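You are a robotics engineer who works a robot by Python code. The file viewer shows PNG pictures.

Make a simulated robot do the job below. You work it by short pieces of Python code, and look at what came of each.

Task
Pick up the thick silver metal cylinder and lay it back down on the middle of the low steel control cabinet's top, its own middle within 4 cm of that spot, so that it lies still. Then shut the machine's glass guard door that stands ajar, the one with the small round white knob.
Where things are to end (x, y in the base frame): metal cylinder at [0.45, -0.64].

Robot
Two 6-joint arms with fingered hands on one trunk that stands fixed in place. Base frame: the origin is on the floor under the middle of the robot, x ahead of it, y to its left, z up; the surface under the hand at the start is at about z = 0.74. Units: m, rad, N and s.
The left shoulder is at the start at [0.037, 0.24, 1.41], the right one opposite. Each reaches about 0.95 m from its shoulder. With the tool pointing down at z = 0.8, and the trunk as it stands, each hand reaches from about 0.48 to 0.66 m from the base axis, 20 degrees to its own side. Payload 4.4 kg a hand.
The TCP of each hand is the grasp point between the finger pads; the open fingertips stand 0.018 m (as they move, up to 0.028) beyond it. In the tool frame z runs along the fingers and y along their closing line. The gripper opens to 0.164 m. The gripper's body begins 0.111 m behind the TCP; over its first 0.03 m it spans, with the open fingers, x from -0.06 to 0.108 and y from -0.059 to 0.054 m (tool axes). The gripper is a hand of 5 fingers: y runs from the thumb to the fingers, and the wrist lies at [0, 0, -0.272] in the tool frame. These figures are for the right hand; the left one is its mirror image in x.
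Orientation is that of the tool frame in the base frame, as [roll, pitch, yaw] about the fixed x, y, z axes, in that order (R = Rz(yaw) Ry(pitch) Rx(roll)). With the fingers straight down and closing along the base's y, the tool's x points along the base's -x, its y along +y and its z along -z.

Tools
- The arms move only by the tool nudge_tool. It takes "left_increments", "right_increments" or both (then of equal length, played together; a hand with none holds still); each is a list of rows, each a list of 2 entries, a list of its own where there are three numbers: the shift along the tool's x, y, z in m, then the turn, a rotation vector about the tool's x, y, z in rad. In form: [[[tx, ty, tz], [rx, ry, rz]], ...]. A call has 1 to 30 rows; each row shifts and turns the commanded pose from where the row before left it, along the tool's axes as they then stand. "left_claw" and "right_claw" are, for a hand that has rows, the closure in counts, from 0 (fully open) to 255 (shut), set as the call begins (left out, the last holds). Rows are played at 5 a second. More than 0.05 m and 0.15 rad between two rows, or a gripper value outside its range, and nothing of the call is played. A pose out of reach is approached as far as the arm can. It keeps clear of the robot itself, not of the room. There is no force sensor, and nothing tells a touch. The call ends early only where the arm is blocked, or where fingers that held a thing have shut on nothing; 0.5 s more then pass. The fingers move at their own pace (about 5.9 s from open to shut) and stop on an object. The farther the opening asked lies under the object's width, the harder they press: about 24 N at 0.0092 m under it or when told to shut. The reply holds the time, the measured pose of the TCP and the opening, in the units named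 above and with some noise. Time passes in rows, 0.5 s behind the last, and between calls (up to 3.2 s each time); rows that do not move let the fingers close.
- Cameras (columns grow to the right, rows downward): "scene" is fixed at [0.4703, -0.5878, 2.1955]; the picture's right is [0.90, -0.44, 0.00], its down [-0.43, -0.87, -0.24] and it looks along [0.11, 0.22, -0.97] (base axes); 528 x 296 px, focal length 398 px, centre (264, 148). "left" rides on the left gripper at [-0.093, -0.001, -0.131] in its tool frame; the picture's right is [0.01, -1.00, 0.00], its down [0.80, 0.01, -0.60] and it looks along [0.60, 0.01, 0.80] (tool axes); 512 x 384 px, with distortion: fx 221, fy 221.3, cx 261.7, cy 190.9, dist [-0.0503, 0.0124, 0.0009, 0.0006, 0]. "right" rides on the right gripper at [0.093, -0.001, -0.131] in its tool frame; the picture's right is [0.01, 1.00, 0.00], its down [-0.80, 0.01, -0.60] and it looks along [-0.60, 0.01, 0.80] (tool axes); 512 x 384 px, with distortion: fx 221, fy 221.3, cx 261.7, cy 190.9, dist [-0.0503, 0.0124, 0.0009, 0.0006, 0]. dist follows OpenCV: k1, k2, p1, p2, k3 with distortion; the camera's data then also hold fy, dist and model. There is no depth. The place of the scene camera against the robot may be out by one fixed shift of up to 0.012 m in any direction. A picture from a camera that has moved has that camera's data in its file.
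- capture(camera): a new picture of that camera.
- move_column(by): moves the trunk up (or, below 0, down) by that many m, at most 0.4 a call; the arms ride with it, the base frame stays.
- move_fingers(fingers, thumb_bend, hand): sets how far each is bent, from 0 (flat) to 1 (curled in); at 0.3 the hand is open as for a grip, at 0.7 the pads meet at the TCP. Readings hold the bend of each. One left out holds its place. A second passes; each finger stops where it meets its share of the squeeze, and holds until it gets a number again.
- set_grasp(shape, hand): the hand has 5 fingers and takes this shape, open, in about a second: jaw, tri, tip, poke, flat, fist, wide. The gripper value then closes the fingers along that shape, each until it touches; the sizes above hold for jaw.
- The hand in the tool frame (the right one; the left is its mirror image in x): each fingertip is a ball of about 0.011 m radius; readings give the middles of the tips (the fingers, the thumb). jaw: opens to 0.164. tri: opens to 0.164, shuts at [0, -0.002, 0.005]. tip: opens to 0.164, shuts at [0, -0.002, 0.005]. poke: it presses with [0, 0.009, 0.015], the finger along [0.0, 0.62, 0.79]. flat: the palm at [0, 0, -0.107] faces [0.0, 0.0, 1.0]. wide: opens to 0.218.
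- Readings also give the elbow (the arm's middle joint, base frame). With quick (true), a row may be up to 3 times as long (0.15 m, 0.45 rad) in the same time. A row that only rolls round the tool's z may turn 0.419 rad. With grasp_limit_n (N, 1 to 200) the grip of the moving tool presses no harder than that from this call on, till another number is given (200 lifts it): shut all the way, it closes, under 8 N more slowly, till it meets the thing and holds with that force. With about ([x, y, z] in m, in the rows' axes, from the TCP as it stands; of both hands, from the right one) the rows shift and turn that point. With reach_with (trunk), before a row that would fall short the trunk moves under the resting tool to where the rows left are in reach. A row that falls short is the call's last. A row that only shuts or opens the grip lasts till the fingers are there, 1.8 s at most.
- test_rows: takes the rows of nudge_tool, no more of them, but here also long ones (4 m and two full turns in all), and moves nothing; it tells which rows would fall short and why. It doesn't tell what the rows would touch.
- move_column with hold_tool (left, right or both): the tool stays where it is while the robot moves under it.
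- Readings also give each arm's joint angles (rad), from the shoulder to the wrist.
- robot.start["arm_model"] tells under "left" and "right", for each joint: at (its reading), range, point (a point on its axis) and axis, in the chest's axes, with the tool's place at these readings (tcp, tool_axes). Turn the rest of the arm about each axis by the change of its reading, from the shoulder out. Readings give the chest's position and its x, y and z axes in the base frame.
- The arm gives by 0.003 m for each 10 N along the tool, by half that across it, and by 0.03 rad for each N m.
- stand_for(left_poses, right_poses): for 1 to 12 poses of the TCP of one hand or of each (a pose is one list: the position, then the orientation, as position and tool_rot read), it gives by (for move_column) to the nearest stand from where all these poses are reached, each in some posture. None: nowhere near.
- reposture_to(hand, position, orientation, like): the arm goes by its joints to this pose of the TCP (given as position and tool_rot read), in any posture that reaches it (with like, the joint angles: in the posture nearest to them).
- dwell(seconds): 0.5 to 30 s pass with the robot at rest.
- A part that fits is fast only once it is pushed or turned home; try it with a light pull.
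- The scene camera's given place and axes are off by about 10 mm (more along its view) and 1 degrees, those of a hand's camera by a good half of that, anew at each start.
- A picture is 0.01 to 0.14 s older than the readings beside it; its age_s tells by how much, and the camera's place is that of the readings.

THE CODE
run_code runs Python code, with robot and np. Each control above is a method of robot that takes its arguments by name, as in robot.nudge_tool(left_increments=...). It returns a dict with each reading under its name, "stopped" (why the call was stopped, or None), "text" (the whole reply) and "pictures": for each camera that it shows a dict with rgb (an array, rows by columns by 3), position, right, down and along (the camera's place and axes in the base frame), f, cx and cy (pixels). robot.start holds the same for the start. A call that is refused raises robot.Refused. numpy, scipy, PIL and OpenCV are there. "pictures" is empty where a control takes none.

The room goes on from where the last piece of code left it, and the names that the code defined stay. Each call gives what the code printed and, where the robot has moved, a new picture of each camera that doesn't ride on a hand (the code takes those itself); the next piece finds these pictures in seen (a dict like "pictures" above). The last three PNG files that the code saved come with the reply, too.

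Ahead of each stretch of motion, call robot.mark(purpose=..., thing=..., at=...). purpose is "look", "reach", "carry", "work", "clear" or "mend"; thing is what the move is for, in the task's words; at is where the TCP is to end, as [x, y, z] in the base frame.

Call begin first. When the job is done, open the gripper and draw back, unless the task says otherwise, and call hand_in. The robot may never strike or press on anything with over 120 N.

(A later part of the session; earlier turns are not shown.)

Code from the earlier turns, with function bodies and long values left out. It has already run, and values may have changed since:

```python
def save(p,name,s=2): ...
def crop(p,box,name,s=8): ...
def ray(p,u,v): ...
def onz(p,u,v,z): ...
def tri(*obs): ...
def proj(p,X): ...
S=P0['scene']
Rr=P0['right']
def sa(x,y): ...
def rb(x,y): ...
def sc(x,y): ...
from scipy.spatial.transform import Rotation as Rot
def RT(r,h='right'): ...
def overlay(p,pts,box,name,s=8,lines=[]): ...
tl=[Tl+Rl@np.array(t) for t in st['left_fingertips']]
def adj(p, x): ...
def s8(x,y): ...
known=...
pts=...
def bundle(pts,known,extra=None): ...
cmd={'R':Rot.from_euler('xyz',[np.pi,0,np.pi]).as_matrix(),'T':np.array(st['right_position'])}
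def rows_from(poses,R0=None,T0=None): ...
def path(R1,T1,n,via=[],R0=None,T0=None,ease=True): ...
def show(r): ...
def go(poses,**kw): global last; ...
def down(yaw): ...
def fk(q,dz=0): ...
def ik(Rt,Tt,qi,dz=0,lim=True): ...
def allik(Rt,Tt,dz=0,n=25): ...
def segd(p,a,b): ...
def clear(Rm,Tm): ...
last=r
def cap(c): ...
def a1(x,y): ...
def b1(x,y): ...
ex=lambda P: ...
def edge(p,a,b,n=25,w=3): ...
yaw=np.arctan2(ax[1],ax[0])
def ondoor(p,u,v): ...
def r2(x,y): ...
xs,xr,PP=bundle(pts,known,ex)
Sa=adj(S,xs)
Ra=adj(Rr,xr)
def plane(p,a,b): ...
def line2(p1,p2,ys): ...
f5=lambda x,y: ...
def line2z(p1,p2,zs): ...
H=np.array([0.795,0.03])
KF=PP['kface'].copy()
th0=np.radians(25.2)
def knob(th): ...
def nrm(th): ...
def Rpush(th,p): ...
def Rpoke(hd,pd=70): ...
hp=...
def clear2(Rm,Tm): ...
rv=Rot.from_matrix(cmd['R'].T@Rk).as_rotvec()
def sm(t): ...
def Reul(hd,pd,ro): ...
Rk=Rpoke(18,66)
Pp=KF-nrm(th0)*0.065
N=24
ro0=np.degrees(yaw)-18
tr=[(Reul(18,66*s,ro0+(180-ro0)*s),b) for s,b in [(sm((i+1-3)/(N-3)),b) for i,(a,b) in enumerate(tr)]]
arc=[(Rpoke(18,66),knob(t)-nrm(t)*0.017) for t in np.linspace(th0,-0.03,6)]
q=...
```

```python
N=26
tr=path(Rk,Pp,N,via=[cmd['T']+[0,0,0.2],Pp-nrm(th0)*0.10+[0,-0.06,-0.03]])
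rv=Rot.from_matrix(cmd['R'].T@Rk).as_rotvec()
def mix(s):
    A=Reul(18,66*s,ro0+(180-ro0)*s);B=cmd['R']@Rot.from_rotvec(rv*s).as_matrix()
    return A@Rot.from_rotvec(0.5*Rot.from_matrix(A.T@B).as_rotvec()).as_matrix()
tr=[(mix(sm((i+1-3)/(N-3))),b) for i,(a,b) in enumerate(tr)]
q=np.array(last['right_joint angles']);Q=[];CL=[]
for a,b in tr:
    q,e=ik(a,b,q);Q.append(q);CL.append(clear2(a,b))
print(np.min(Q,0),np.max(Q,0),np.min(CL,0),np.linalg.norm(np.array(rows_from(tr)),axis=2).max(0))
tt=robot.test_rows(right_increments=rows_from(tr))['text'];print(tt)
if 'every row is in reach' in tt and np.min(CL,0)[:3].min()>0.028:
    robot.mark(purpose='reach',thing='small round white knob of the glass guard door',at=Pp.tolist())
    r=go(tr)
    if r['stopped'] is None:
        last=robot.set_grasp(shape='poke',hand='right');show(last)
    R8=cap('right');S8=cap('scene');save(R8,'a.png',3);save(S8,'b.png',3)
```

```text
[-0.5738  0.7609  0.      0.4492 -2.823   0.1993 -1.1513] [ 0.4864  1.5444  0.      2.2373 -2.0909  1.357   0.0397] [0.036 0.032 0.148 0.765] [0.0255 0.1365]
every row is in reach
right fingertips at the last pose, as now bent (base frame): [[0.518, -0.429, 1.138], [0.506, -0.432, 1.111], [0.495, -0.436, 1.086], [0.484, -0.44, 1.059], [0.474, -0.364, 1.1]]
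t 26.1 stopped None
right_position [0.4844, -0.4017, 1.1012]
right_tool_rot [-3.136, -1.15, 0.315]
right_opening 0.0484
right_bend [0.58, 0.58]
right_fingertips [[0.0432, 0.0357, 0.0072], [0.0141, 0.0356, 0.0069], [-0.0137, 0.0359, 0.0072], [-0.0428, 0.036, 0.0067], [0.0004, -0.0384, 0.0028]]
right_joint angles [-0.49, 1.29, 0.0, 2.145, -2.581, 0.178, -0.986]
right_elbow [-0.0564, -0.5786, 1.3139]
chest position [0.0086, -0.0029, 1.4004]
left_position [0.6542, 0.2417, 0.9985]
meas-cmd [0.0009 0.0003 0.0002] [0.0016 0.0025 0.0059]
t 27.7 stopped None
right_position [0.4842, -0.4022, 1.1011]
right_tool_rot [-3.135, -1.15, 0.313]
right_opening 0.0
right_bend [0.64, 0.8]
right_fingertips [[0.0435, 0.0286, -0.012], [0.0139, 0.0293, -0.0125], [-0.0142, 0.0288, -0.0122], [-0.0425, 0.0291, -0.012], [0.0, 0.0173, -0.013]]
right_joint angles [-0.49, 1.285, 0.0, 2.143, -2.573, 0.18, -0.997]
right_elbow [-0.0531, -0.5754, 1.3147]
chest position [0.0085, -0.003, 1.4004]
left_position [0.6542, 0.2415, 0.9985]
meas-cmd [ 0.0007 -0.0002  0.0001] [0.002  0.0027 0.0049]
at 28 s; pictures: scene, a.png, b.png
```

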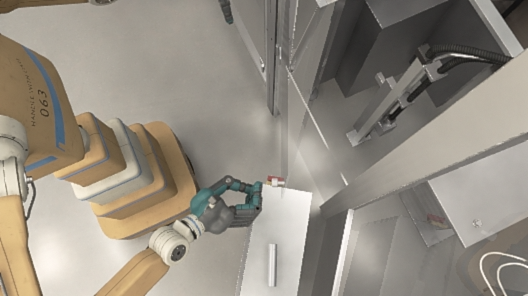

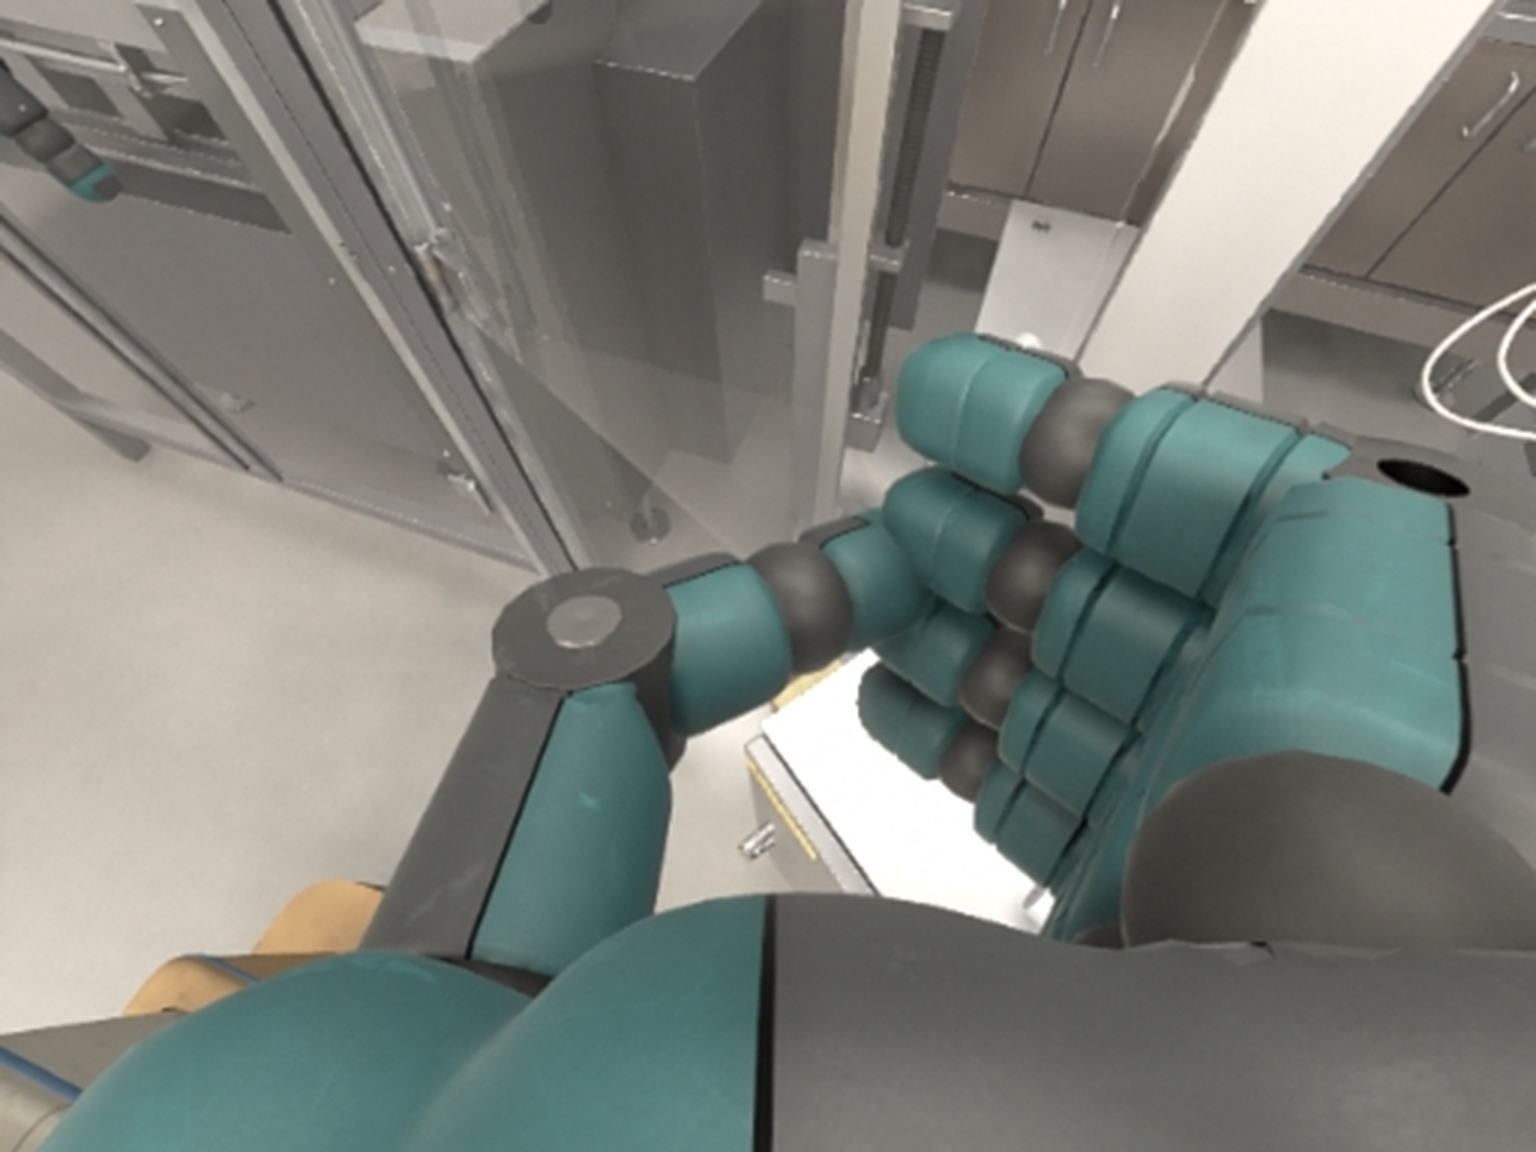

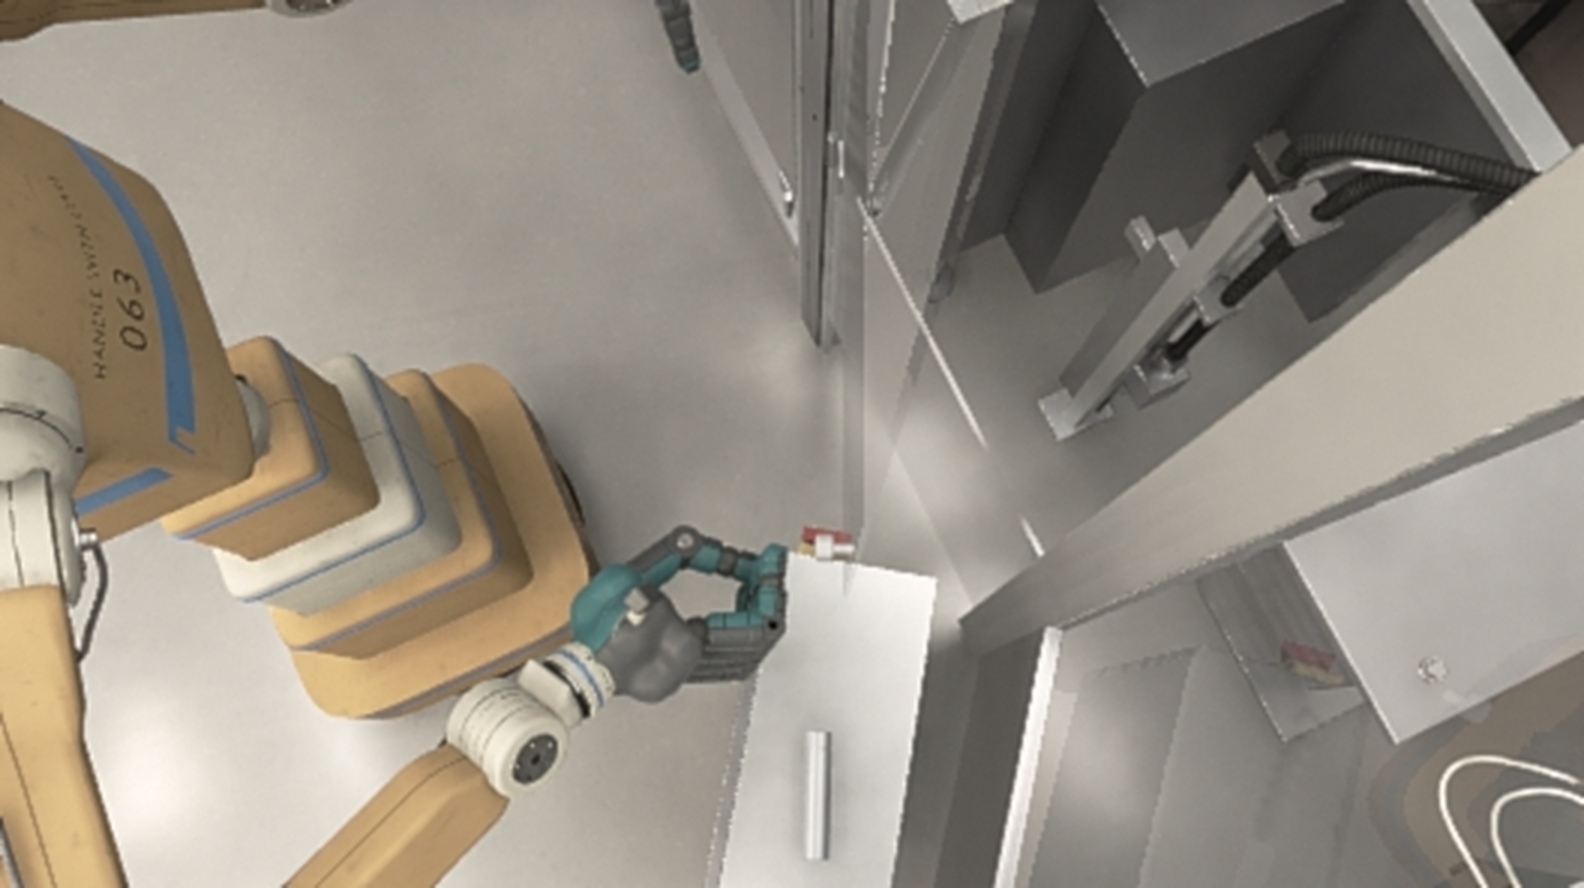

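```python
r=robot.capture(camera='right');print(r['text']);R9=r['pictures']['right'];save(R9,'a.png',2)
S9=cap('scene');crop(S9,(200,160,320,296),'b.png',8)
print('cyl',onz(Sa,818.5/3-.5,732/3-.5,0.768),onz(Sa,817/3-.5,859/3-.5,0.768))
```

```text
taken
cyl [ 0.4753 -0.5779  0.768 ] [ 0.4139 -0.7028  0.768 ]
at 28 s; pictures: a.png, b.png
```

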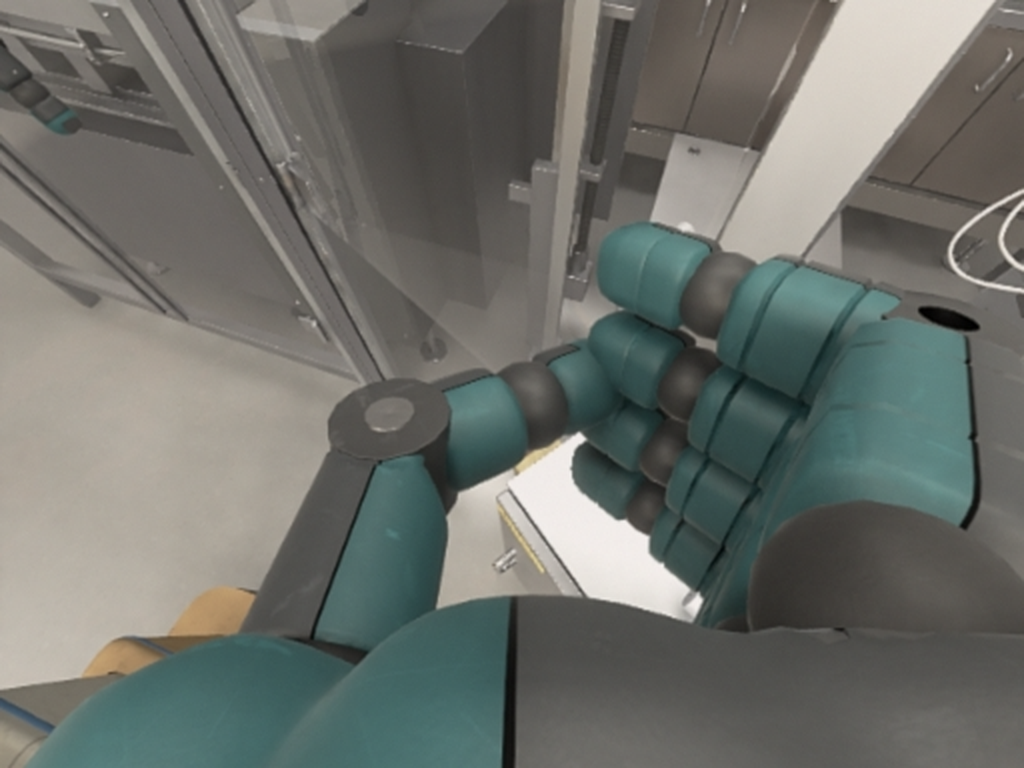

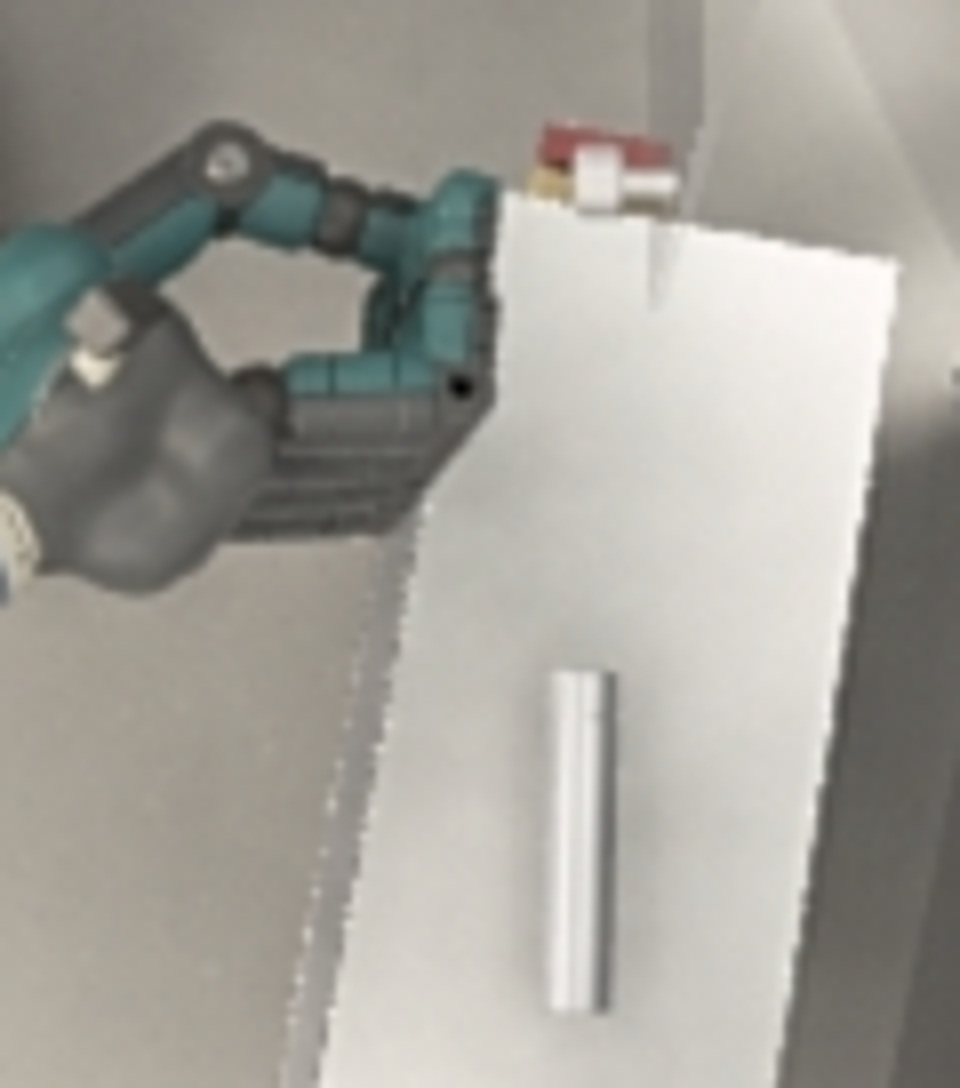

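```python
R9a=adj(R9,xr);R_,T_=RT(last);tips9=[T_+R_@np.array(t) for t in last['right_fingertips']]
overlay(R9a,[PP['kbase'],PP['kbase']+[0,0,.005],PP['kface'],PP['cFL'],tl[4]]+tips9,(0,0,512,300),'a.png',3,[([*H,.3],[*H,1.1]),([*H,.795],[.567,-.455,.795]),([.795,-.505,.7],[.795,-.505,1.3])])
overlay(adj(S9,xs),tips9+[KF],(200,160,320,230),'b.png',10)
crop(R9,(110,50,260,200),'c.png',7)
print('hinge',tri((R9a,427/3,252/3),(Sa,255+22.7-.5,20+25.8-.5)))
print('kbase top',tri((R9a,1028/3-.5,345/3-.5),(Sa,*sa(493,297)[1:]),(Ra,*rb(541,955)[1:])))
```

```text
hinge (array([0.7953, 0.0415, 0.8708]), [0.005682563954315728, 0.005682563954315936])
kbase top (array([ 0.5716, -0.4468,  1.102 ]), [0.0025934306002757907, 0.0015086800879069362, 0.0020561709196951898])
at 28 s; pictures: a.png, b.png, c.png
```

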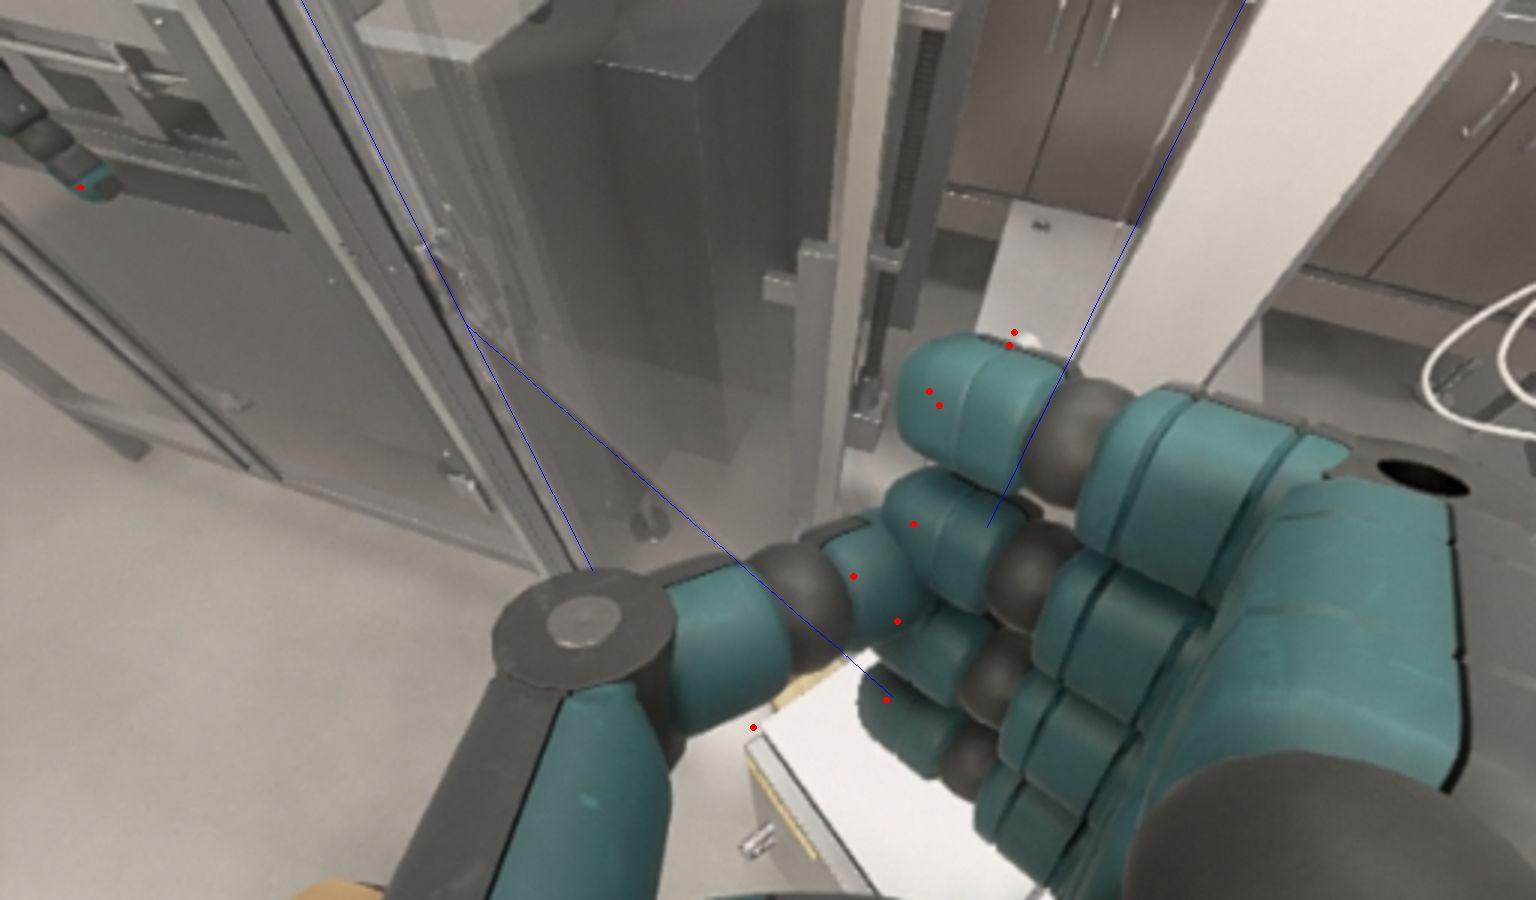

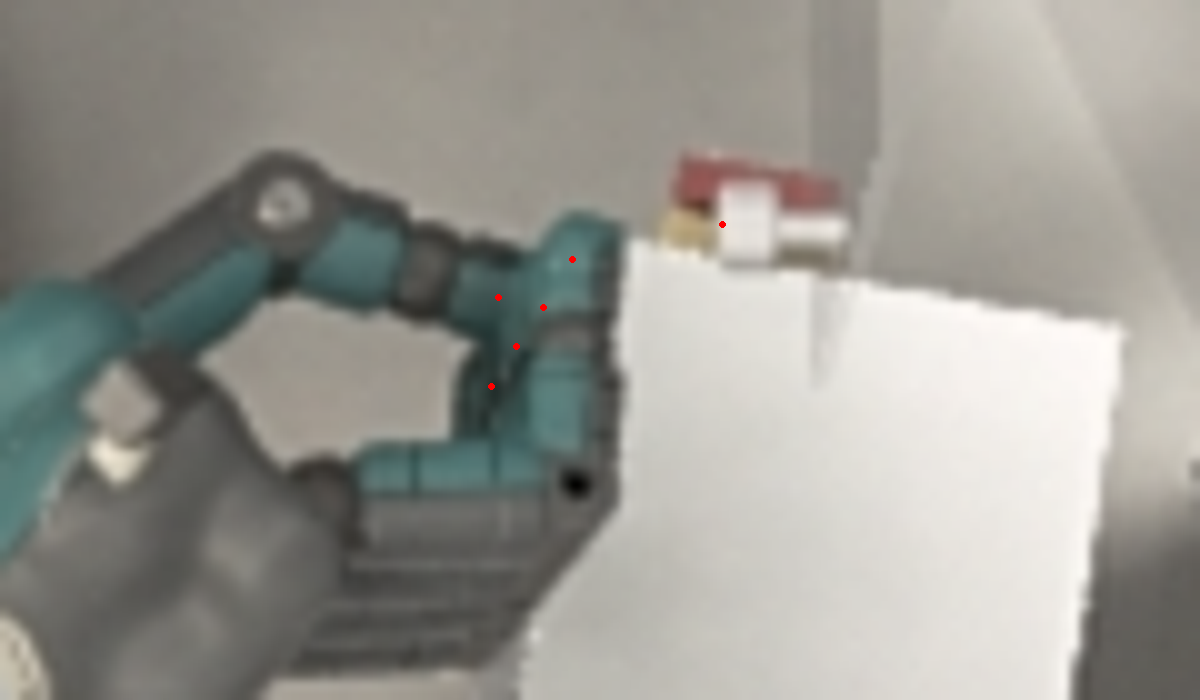

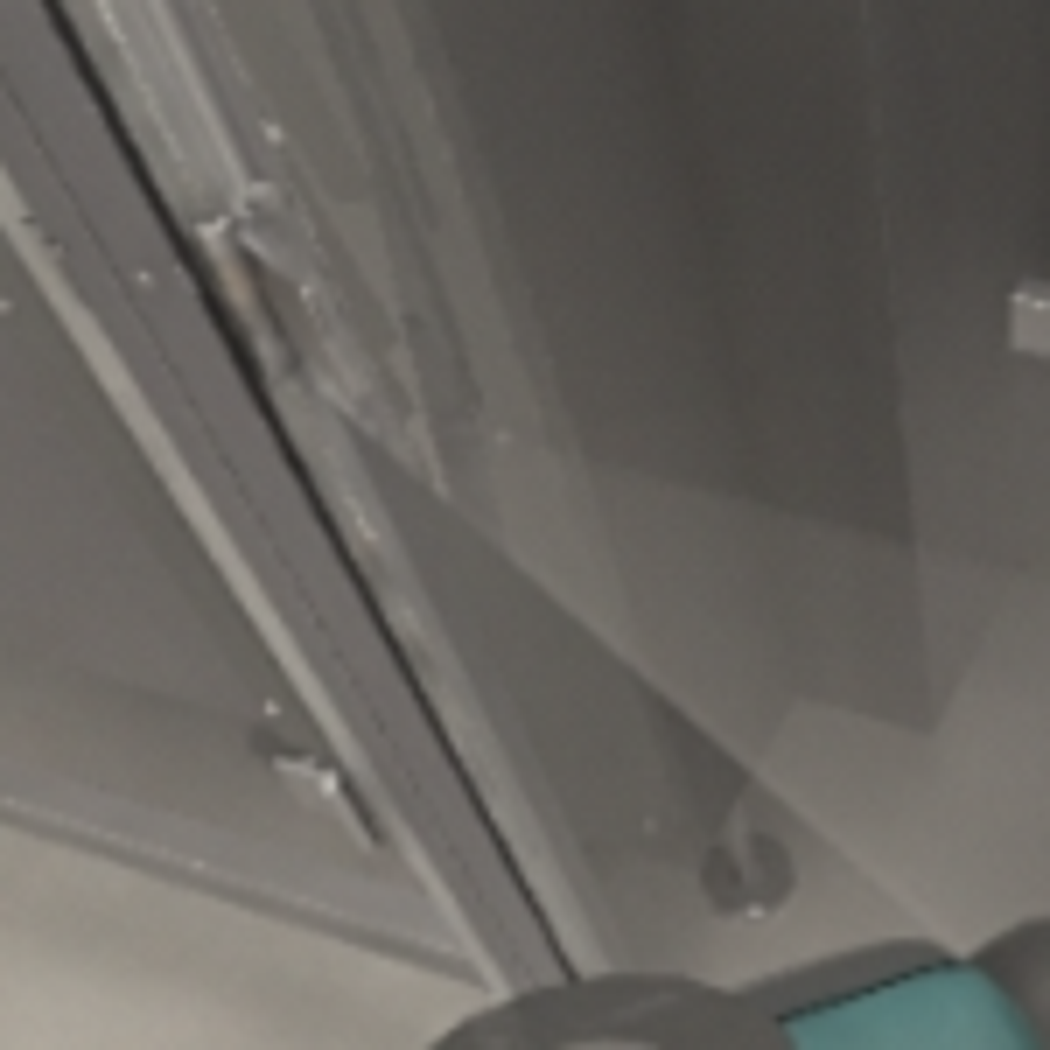

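```python
H=np.array([0.791,0.038]);KF=np.array([0.5424,-0.4296,1.101])
tipv=np.array(last['right_fingertips'][0])
def tcp_for(th,gap=0): return knob(th)-nrm(th)*(0.012+gap)+0.002*np.array([np.sin(th),np.cos(th),0])-Rk@tipv
A=tcp_for(th0,0.002)
robot.mark(purpose='reach',thing='small round white knob of the glass guard door',at=A.tolist())
r=go(path(Rk,A,5,via=[tcp_for(th0,0.024)]))
if r['stopped'] is None and np.abs(np.array(r['right_fingertips'][0])-tipv).max()<0.003:
    th1=np.radians(2.5);N=22
    ss=[0.25*t+0.75*(3*t*t-2*t**3) for t in np.arange(1,N+1)/N]
    ps=[(Rk,tcp_for(th0+(th1-th0)*s)) for s in ss]
    robot.mark(purpose='work',thing='glass guard door',at=ps[-1][1].tolist())
    r=go(ps)
R10=cap('right');S10=cap('scene');save(R10,'a.png',3);crop(S10,(260,30,400,240),'b.png',6)
```

```text
t 29.9 stopped None
right_position [0.5152, -0.3964, 1.0555]
right_tool_rot [-3.136, -1.15, 0.314]
right_opening 0.0
right_bend [0.77, 0.7]
right_fingertips [[0.0422, 0.0095, -0.0319], [0.0131, 0.0102, -0.0326], [-0.0146, 0.0102, -0.0322], [-0.0428, 0.0102, -0.032], [-0.0005, -0.0013, 0.003]]
right_joint angles [-0.33, 0.969, 0.0, 2.007, -2.073, 0.36, -1.737]
right_elbow [-0.0467, -0.5331, 1.2047]
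chest position [0.0088, -0.0026, 1.4004]
left_position [0.6544, 0.2416, 0.9985]
meas-cmd [-0.0001  0.0003 -0.0009] [0.0016 0.0025 0.0049]
at 30 s; pictures: scene, a.png, b.png
```

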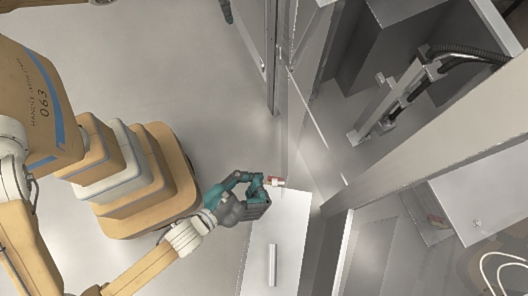

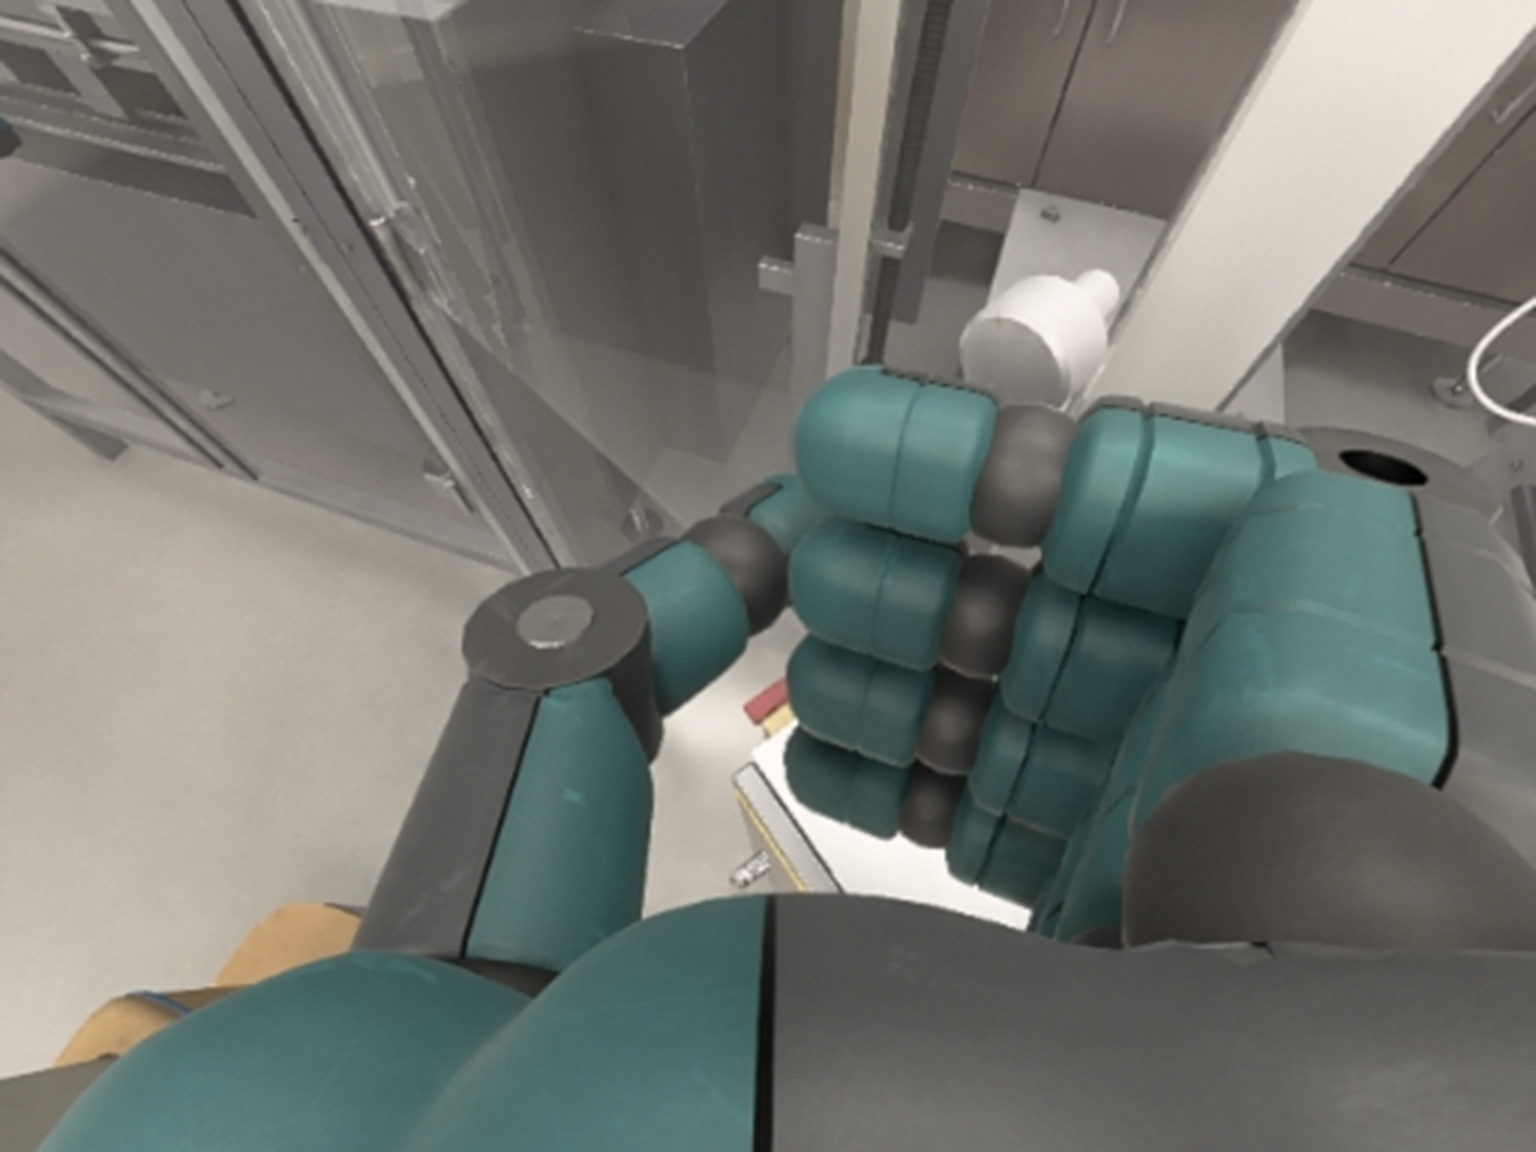

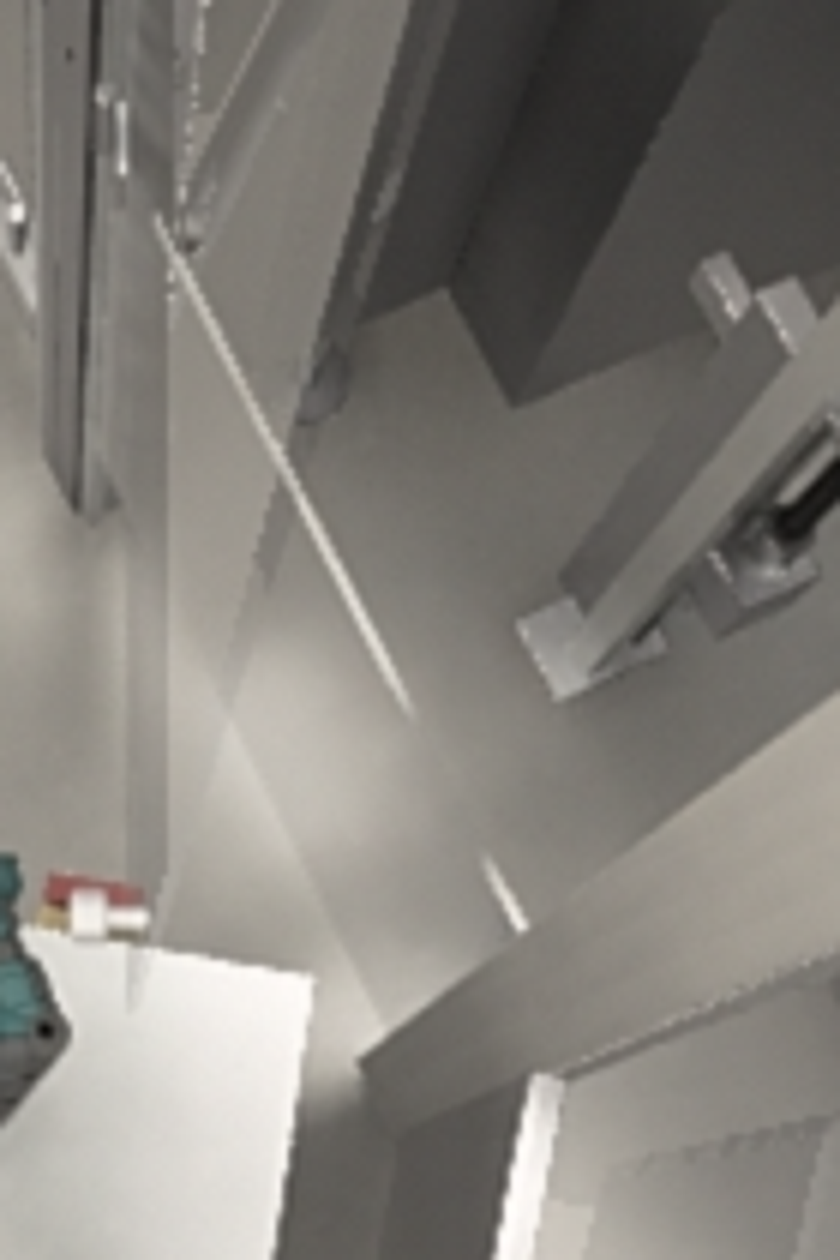

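```python
pts['kface'].append((R10,1011/3-.5,366/3-.5));pts['kbase'].append((R10,1100/3-.5,290/3-.5));pts['cFL'].append((R9,761/3-.5,724/3-.5))
xs,xr,PP=bundle(pts,known,lambda P:ex(P)+[(P['cFL'][2]-0.753)/.002,(P['kface'][2]-P['kbase'][2])/.0005])
Sa=adj(S,xs);Ra=adj(Rr,xr)
KF=PP['kface'].copy()
print('hinge',tri((adj(R9,xr),427/3,252/3),(Sa,255+22.7-.5,20+25.8-.5)))
print('panel top',line2(plane(Ra,f5(400,520),f5(560,521)),plane(Sa,sc(232,330)[1:],sc(535,925)[1:]),[-0.45,-0.2,0.03]))
print('panel bottom',line2(plane(Ra,f5(350,182),f5(570,185)),plane(Sa,sc(290,745)[1:],sc(425,1010)[1:]),[-0.45,-0.2,0.03]))
tipv=np.array(last['right_fingertips'][4]);tipv=np.array([0,-0.0005,0.004])
def Rth(th): s=np.clip(1-th/th0,0,1);return Rpoke(18-8*s,66+5*s)
def tcp_for(th,gap=0): return knob(th)-nrm(th)*(0.0135+gap)-Rth(th)@tipv
th1=np.radians(2.5);N=22
ss=[0.25*t+0.75*(3*t*t-2*t**3) for t in np.arange(1,N+1)/N]
ps=path(Rk,tcp_for(th0,0.001),7,via=[tcp_for(th0,0.028)],ease=False)+[(Rth(t),tcp_for(t)) for t in [th0+(th1-th0)*s for s in ss]]
print(knob(0),knob(th1));print(robot.test_rows(right_increments=rows_from(ps))['text'])
```

```text
cost 18.352522819035695 cams [-0.0064 -0.0153 -0.0134 -0.0101 -0.0003  0.0094 -0.0157 -0.0063 -0.0039
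  0.0001  0.0008 -0.0009]
cFR [ 0.6838 -0.4788  0.7511] [0.0013 0.0011 0.0016]
cFL [ 0.5281 -0.3682  0.7514] [0.0008 0.0011 0.0013]
cap [ 0.5507 -0.4292  0.7676] [0.0009 0.0013 0.0016]
end [ 0.4872 -0.5536  0.7675] [0.0007 0.0008 0.0018]
kface [ 0.5427 -0.4324  1.1005] [0.0013 0.0006 0.0016]
kbase [ 0.5724 -0.447   1.1003] [0.0015 0.0005 0.0016]
hinge (array([0.7959, 0.0426, 0.8674]), [0.003169006694851867, 0.0031690066948518855])
panel top [array([ 0.7978, -0.45  ,  0.8014]), array([ 0.8034, -0.2   ,  0.7922]), array([0.8085, 0.03  , 0.7838])]
panel bottom [array([ 0.7927, -0.45  ,  0.264 ]), array([ 0.7937, -0.2   ,  0.2557]), array([0.7945, 0.03  , 0.248 ])]
[ 0.7666 -0.4933  1.1005] [ 0.7434 -0.4918  1.1005]
every row is in reach
right fingertips at the last pose, as now bent (base frame): [[0.713, -0.505, 1.153], [0.703, -0.507, 1.126], [0.694, -0.509, 1.099], [0.684, -0.511, 1.072], [0.729, -0.491, 1.101]]
at 30 s; pictures: scene
```

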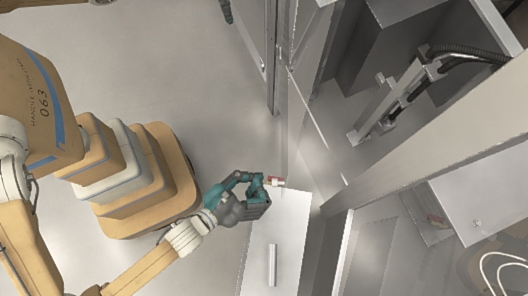

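```python
robot.mark(purpose='work',thing='glass guard door',at=ps[-1][1].tolist())
r=go(ps)
R11=cap('right');S11=cap('scene');save(R11,'a.png',3);crop(S11,(260,30,400,240),'b.png',6)
```

```text
t 36.1 stopped None
right_position [0.7269, -0.4914, 1.1024]
right_tool_rot [-3.134, -1.229, 0.184]
right_opening 0.0
right_bend [0.77, 0.7]
right_fingertips [[0.0436, 0.0088, -0.0322], [0.0139, 0.0088, -0.0315], [-0.0136, 0.0092, -0.0313], [-0.0431, 0.0092, -0.032], [-0.0005, -0.0002, 0.0035]]
right_joint angles [0.286, 0.815, 0.0, 1.353, -1.829, 0.525, -2.119]
right_elbow [0.1442, -0.491, 1.179]
chest position [0.0103, -0.0023, 1.4016]
left_position [0.6545, 0.2416, 0.9985]
meas-cmd [0.0006 0.001  0.0006] [0.0022 0.002  0.0028]
at 36 s; pictures: scene, a.png, b.png
```

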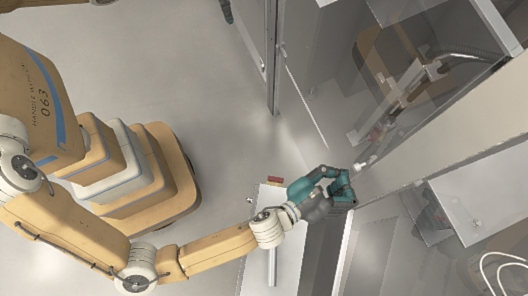

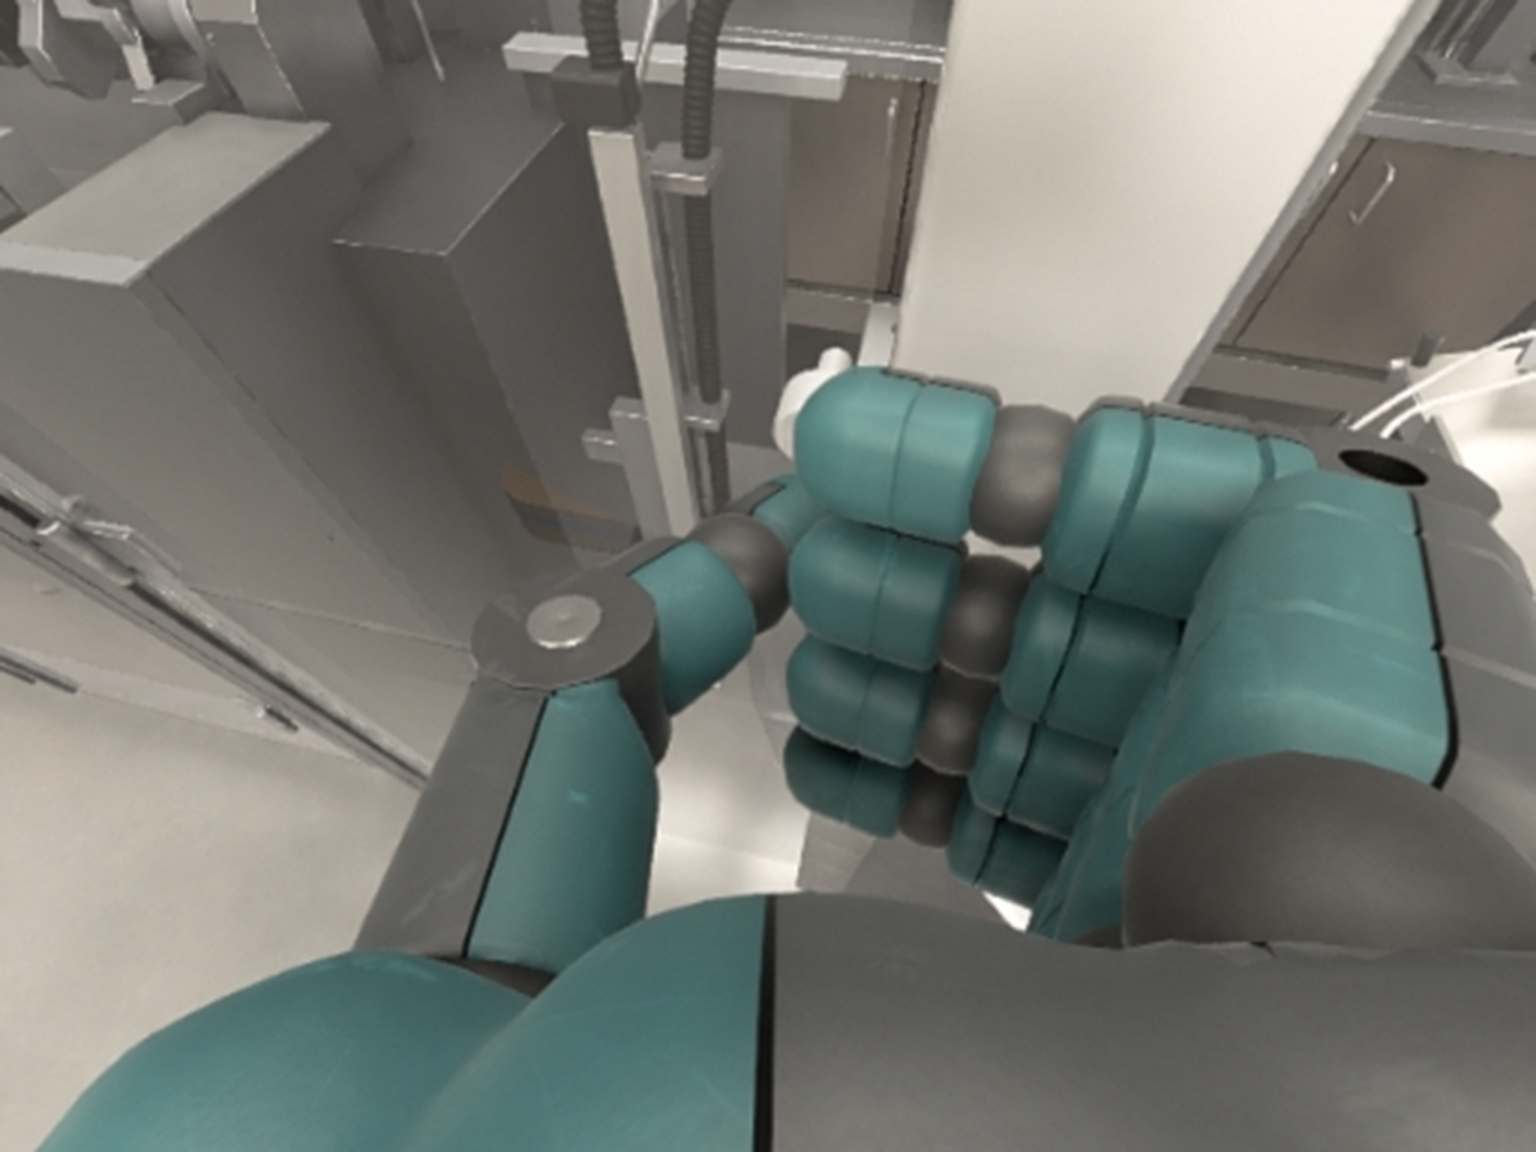

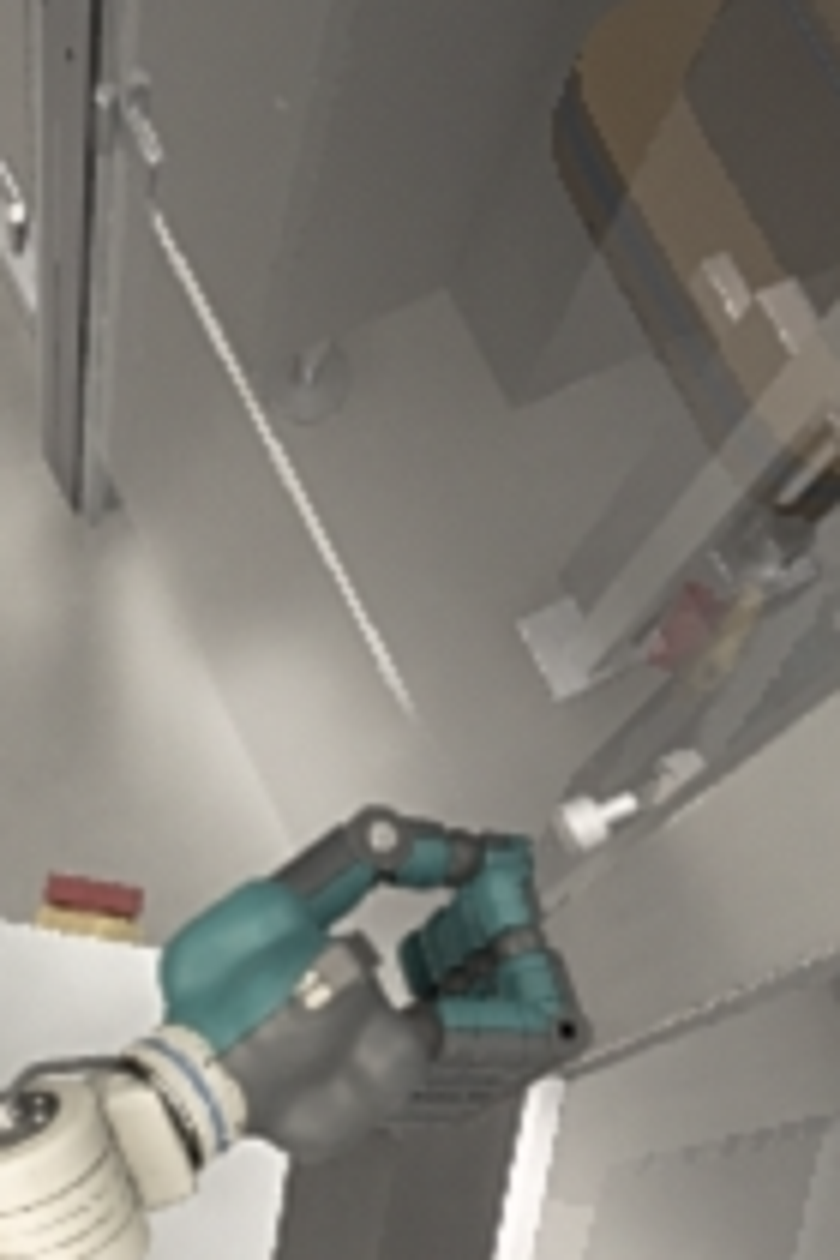

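```python
S12=cap('scene');R12=cap('right')
sb=lambda x,y:(260+x/6-.5,30+y/6-.5)
print('knob face',onz(Sa,*sb(567,829),1.1005),'base',onz(Sa,*sb(632,801),1.1005))
print('base tri',tri((Sa,*sb(632,801)),(adj(R11,xr),835/3-.5,361/3-.5)))
print('panel top',line2(plane(adj(R11,xr),(215/3-.5,593/3-.5),(465/3-.5,647/3-.5)),plane(Sa,sc(232,330)[1:],sc(535,925)[1:]),[-0.45,-0.2,0.03]))
print('post edge',line2z(plane(adj(R11,xr),(952/3-.5,0),(895/3-.5,365/3-.5)),plane(Sa,(319.5,207),(527,48.5)),[1.0,1.2]))
m=np.mean([cap('scene')['rgb'].astype(float) for _ in range(4)],0)
crop({'rgb':np.clip((m-70)*1.8,0,255).astype(np.uint8)},(320,130,400,210),'a.png',12)
m=np.mean([cap('right')['rgb'].astype(float) for _ in range(4)],0)
crop({'rgb':np.clip((m-70)*1.5,0,255).astype(np.uint8)},(0,140,330,310),'b.png',5)
crop({'rgb':m.astype(np.uint8)},(240,0,400,160),'c.png',6)
```

```text
knob face [ 0.7655 -0.4924  1.1005] base [ 0.7988 -0.4936  1.1005]
base tri (array([ 0.7984, -0.4927,  1.1016]), [0.0010575955103337717, 0.0010575955103338237])
panel top [array([ 0.7985, -0.45  ,  0.7983]), array([ 0.8054, -0.2   ,  0.7837]), array([0.8118, 0.03  , 0.7704])]
post edge [array([ 0.816 , -0.5109,  1.    ]), array([ 0.829 , -0.5082,  1.2   ])]
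at 36 s; pictures: a.png, b.png, c.png
```

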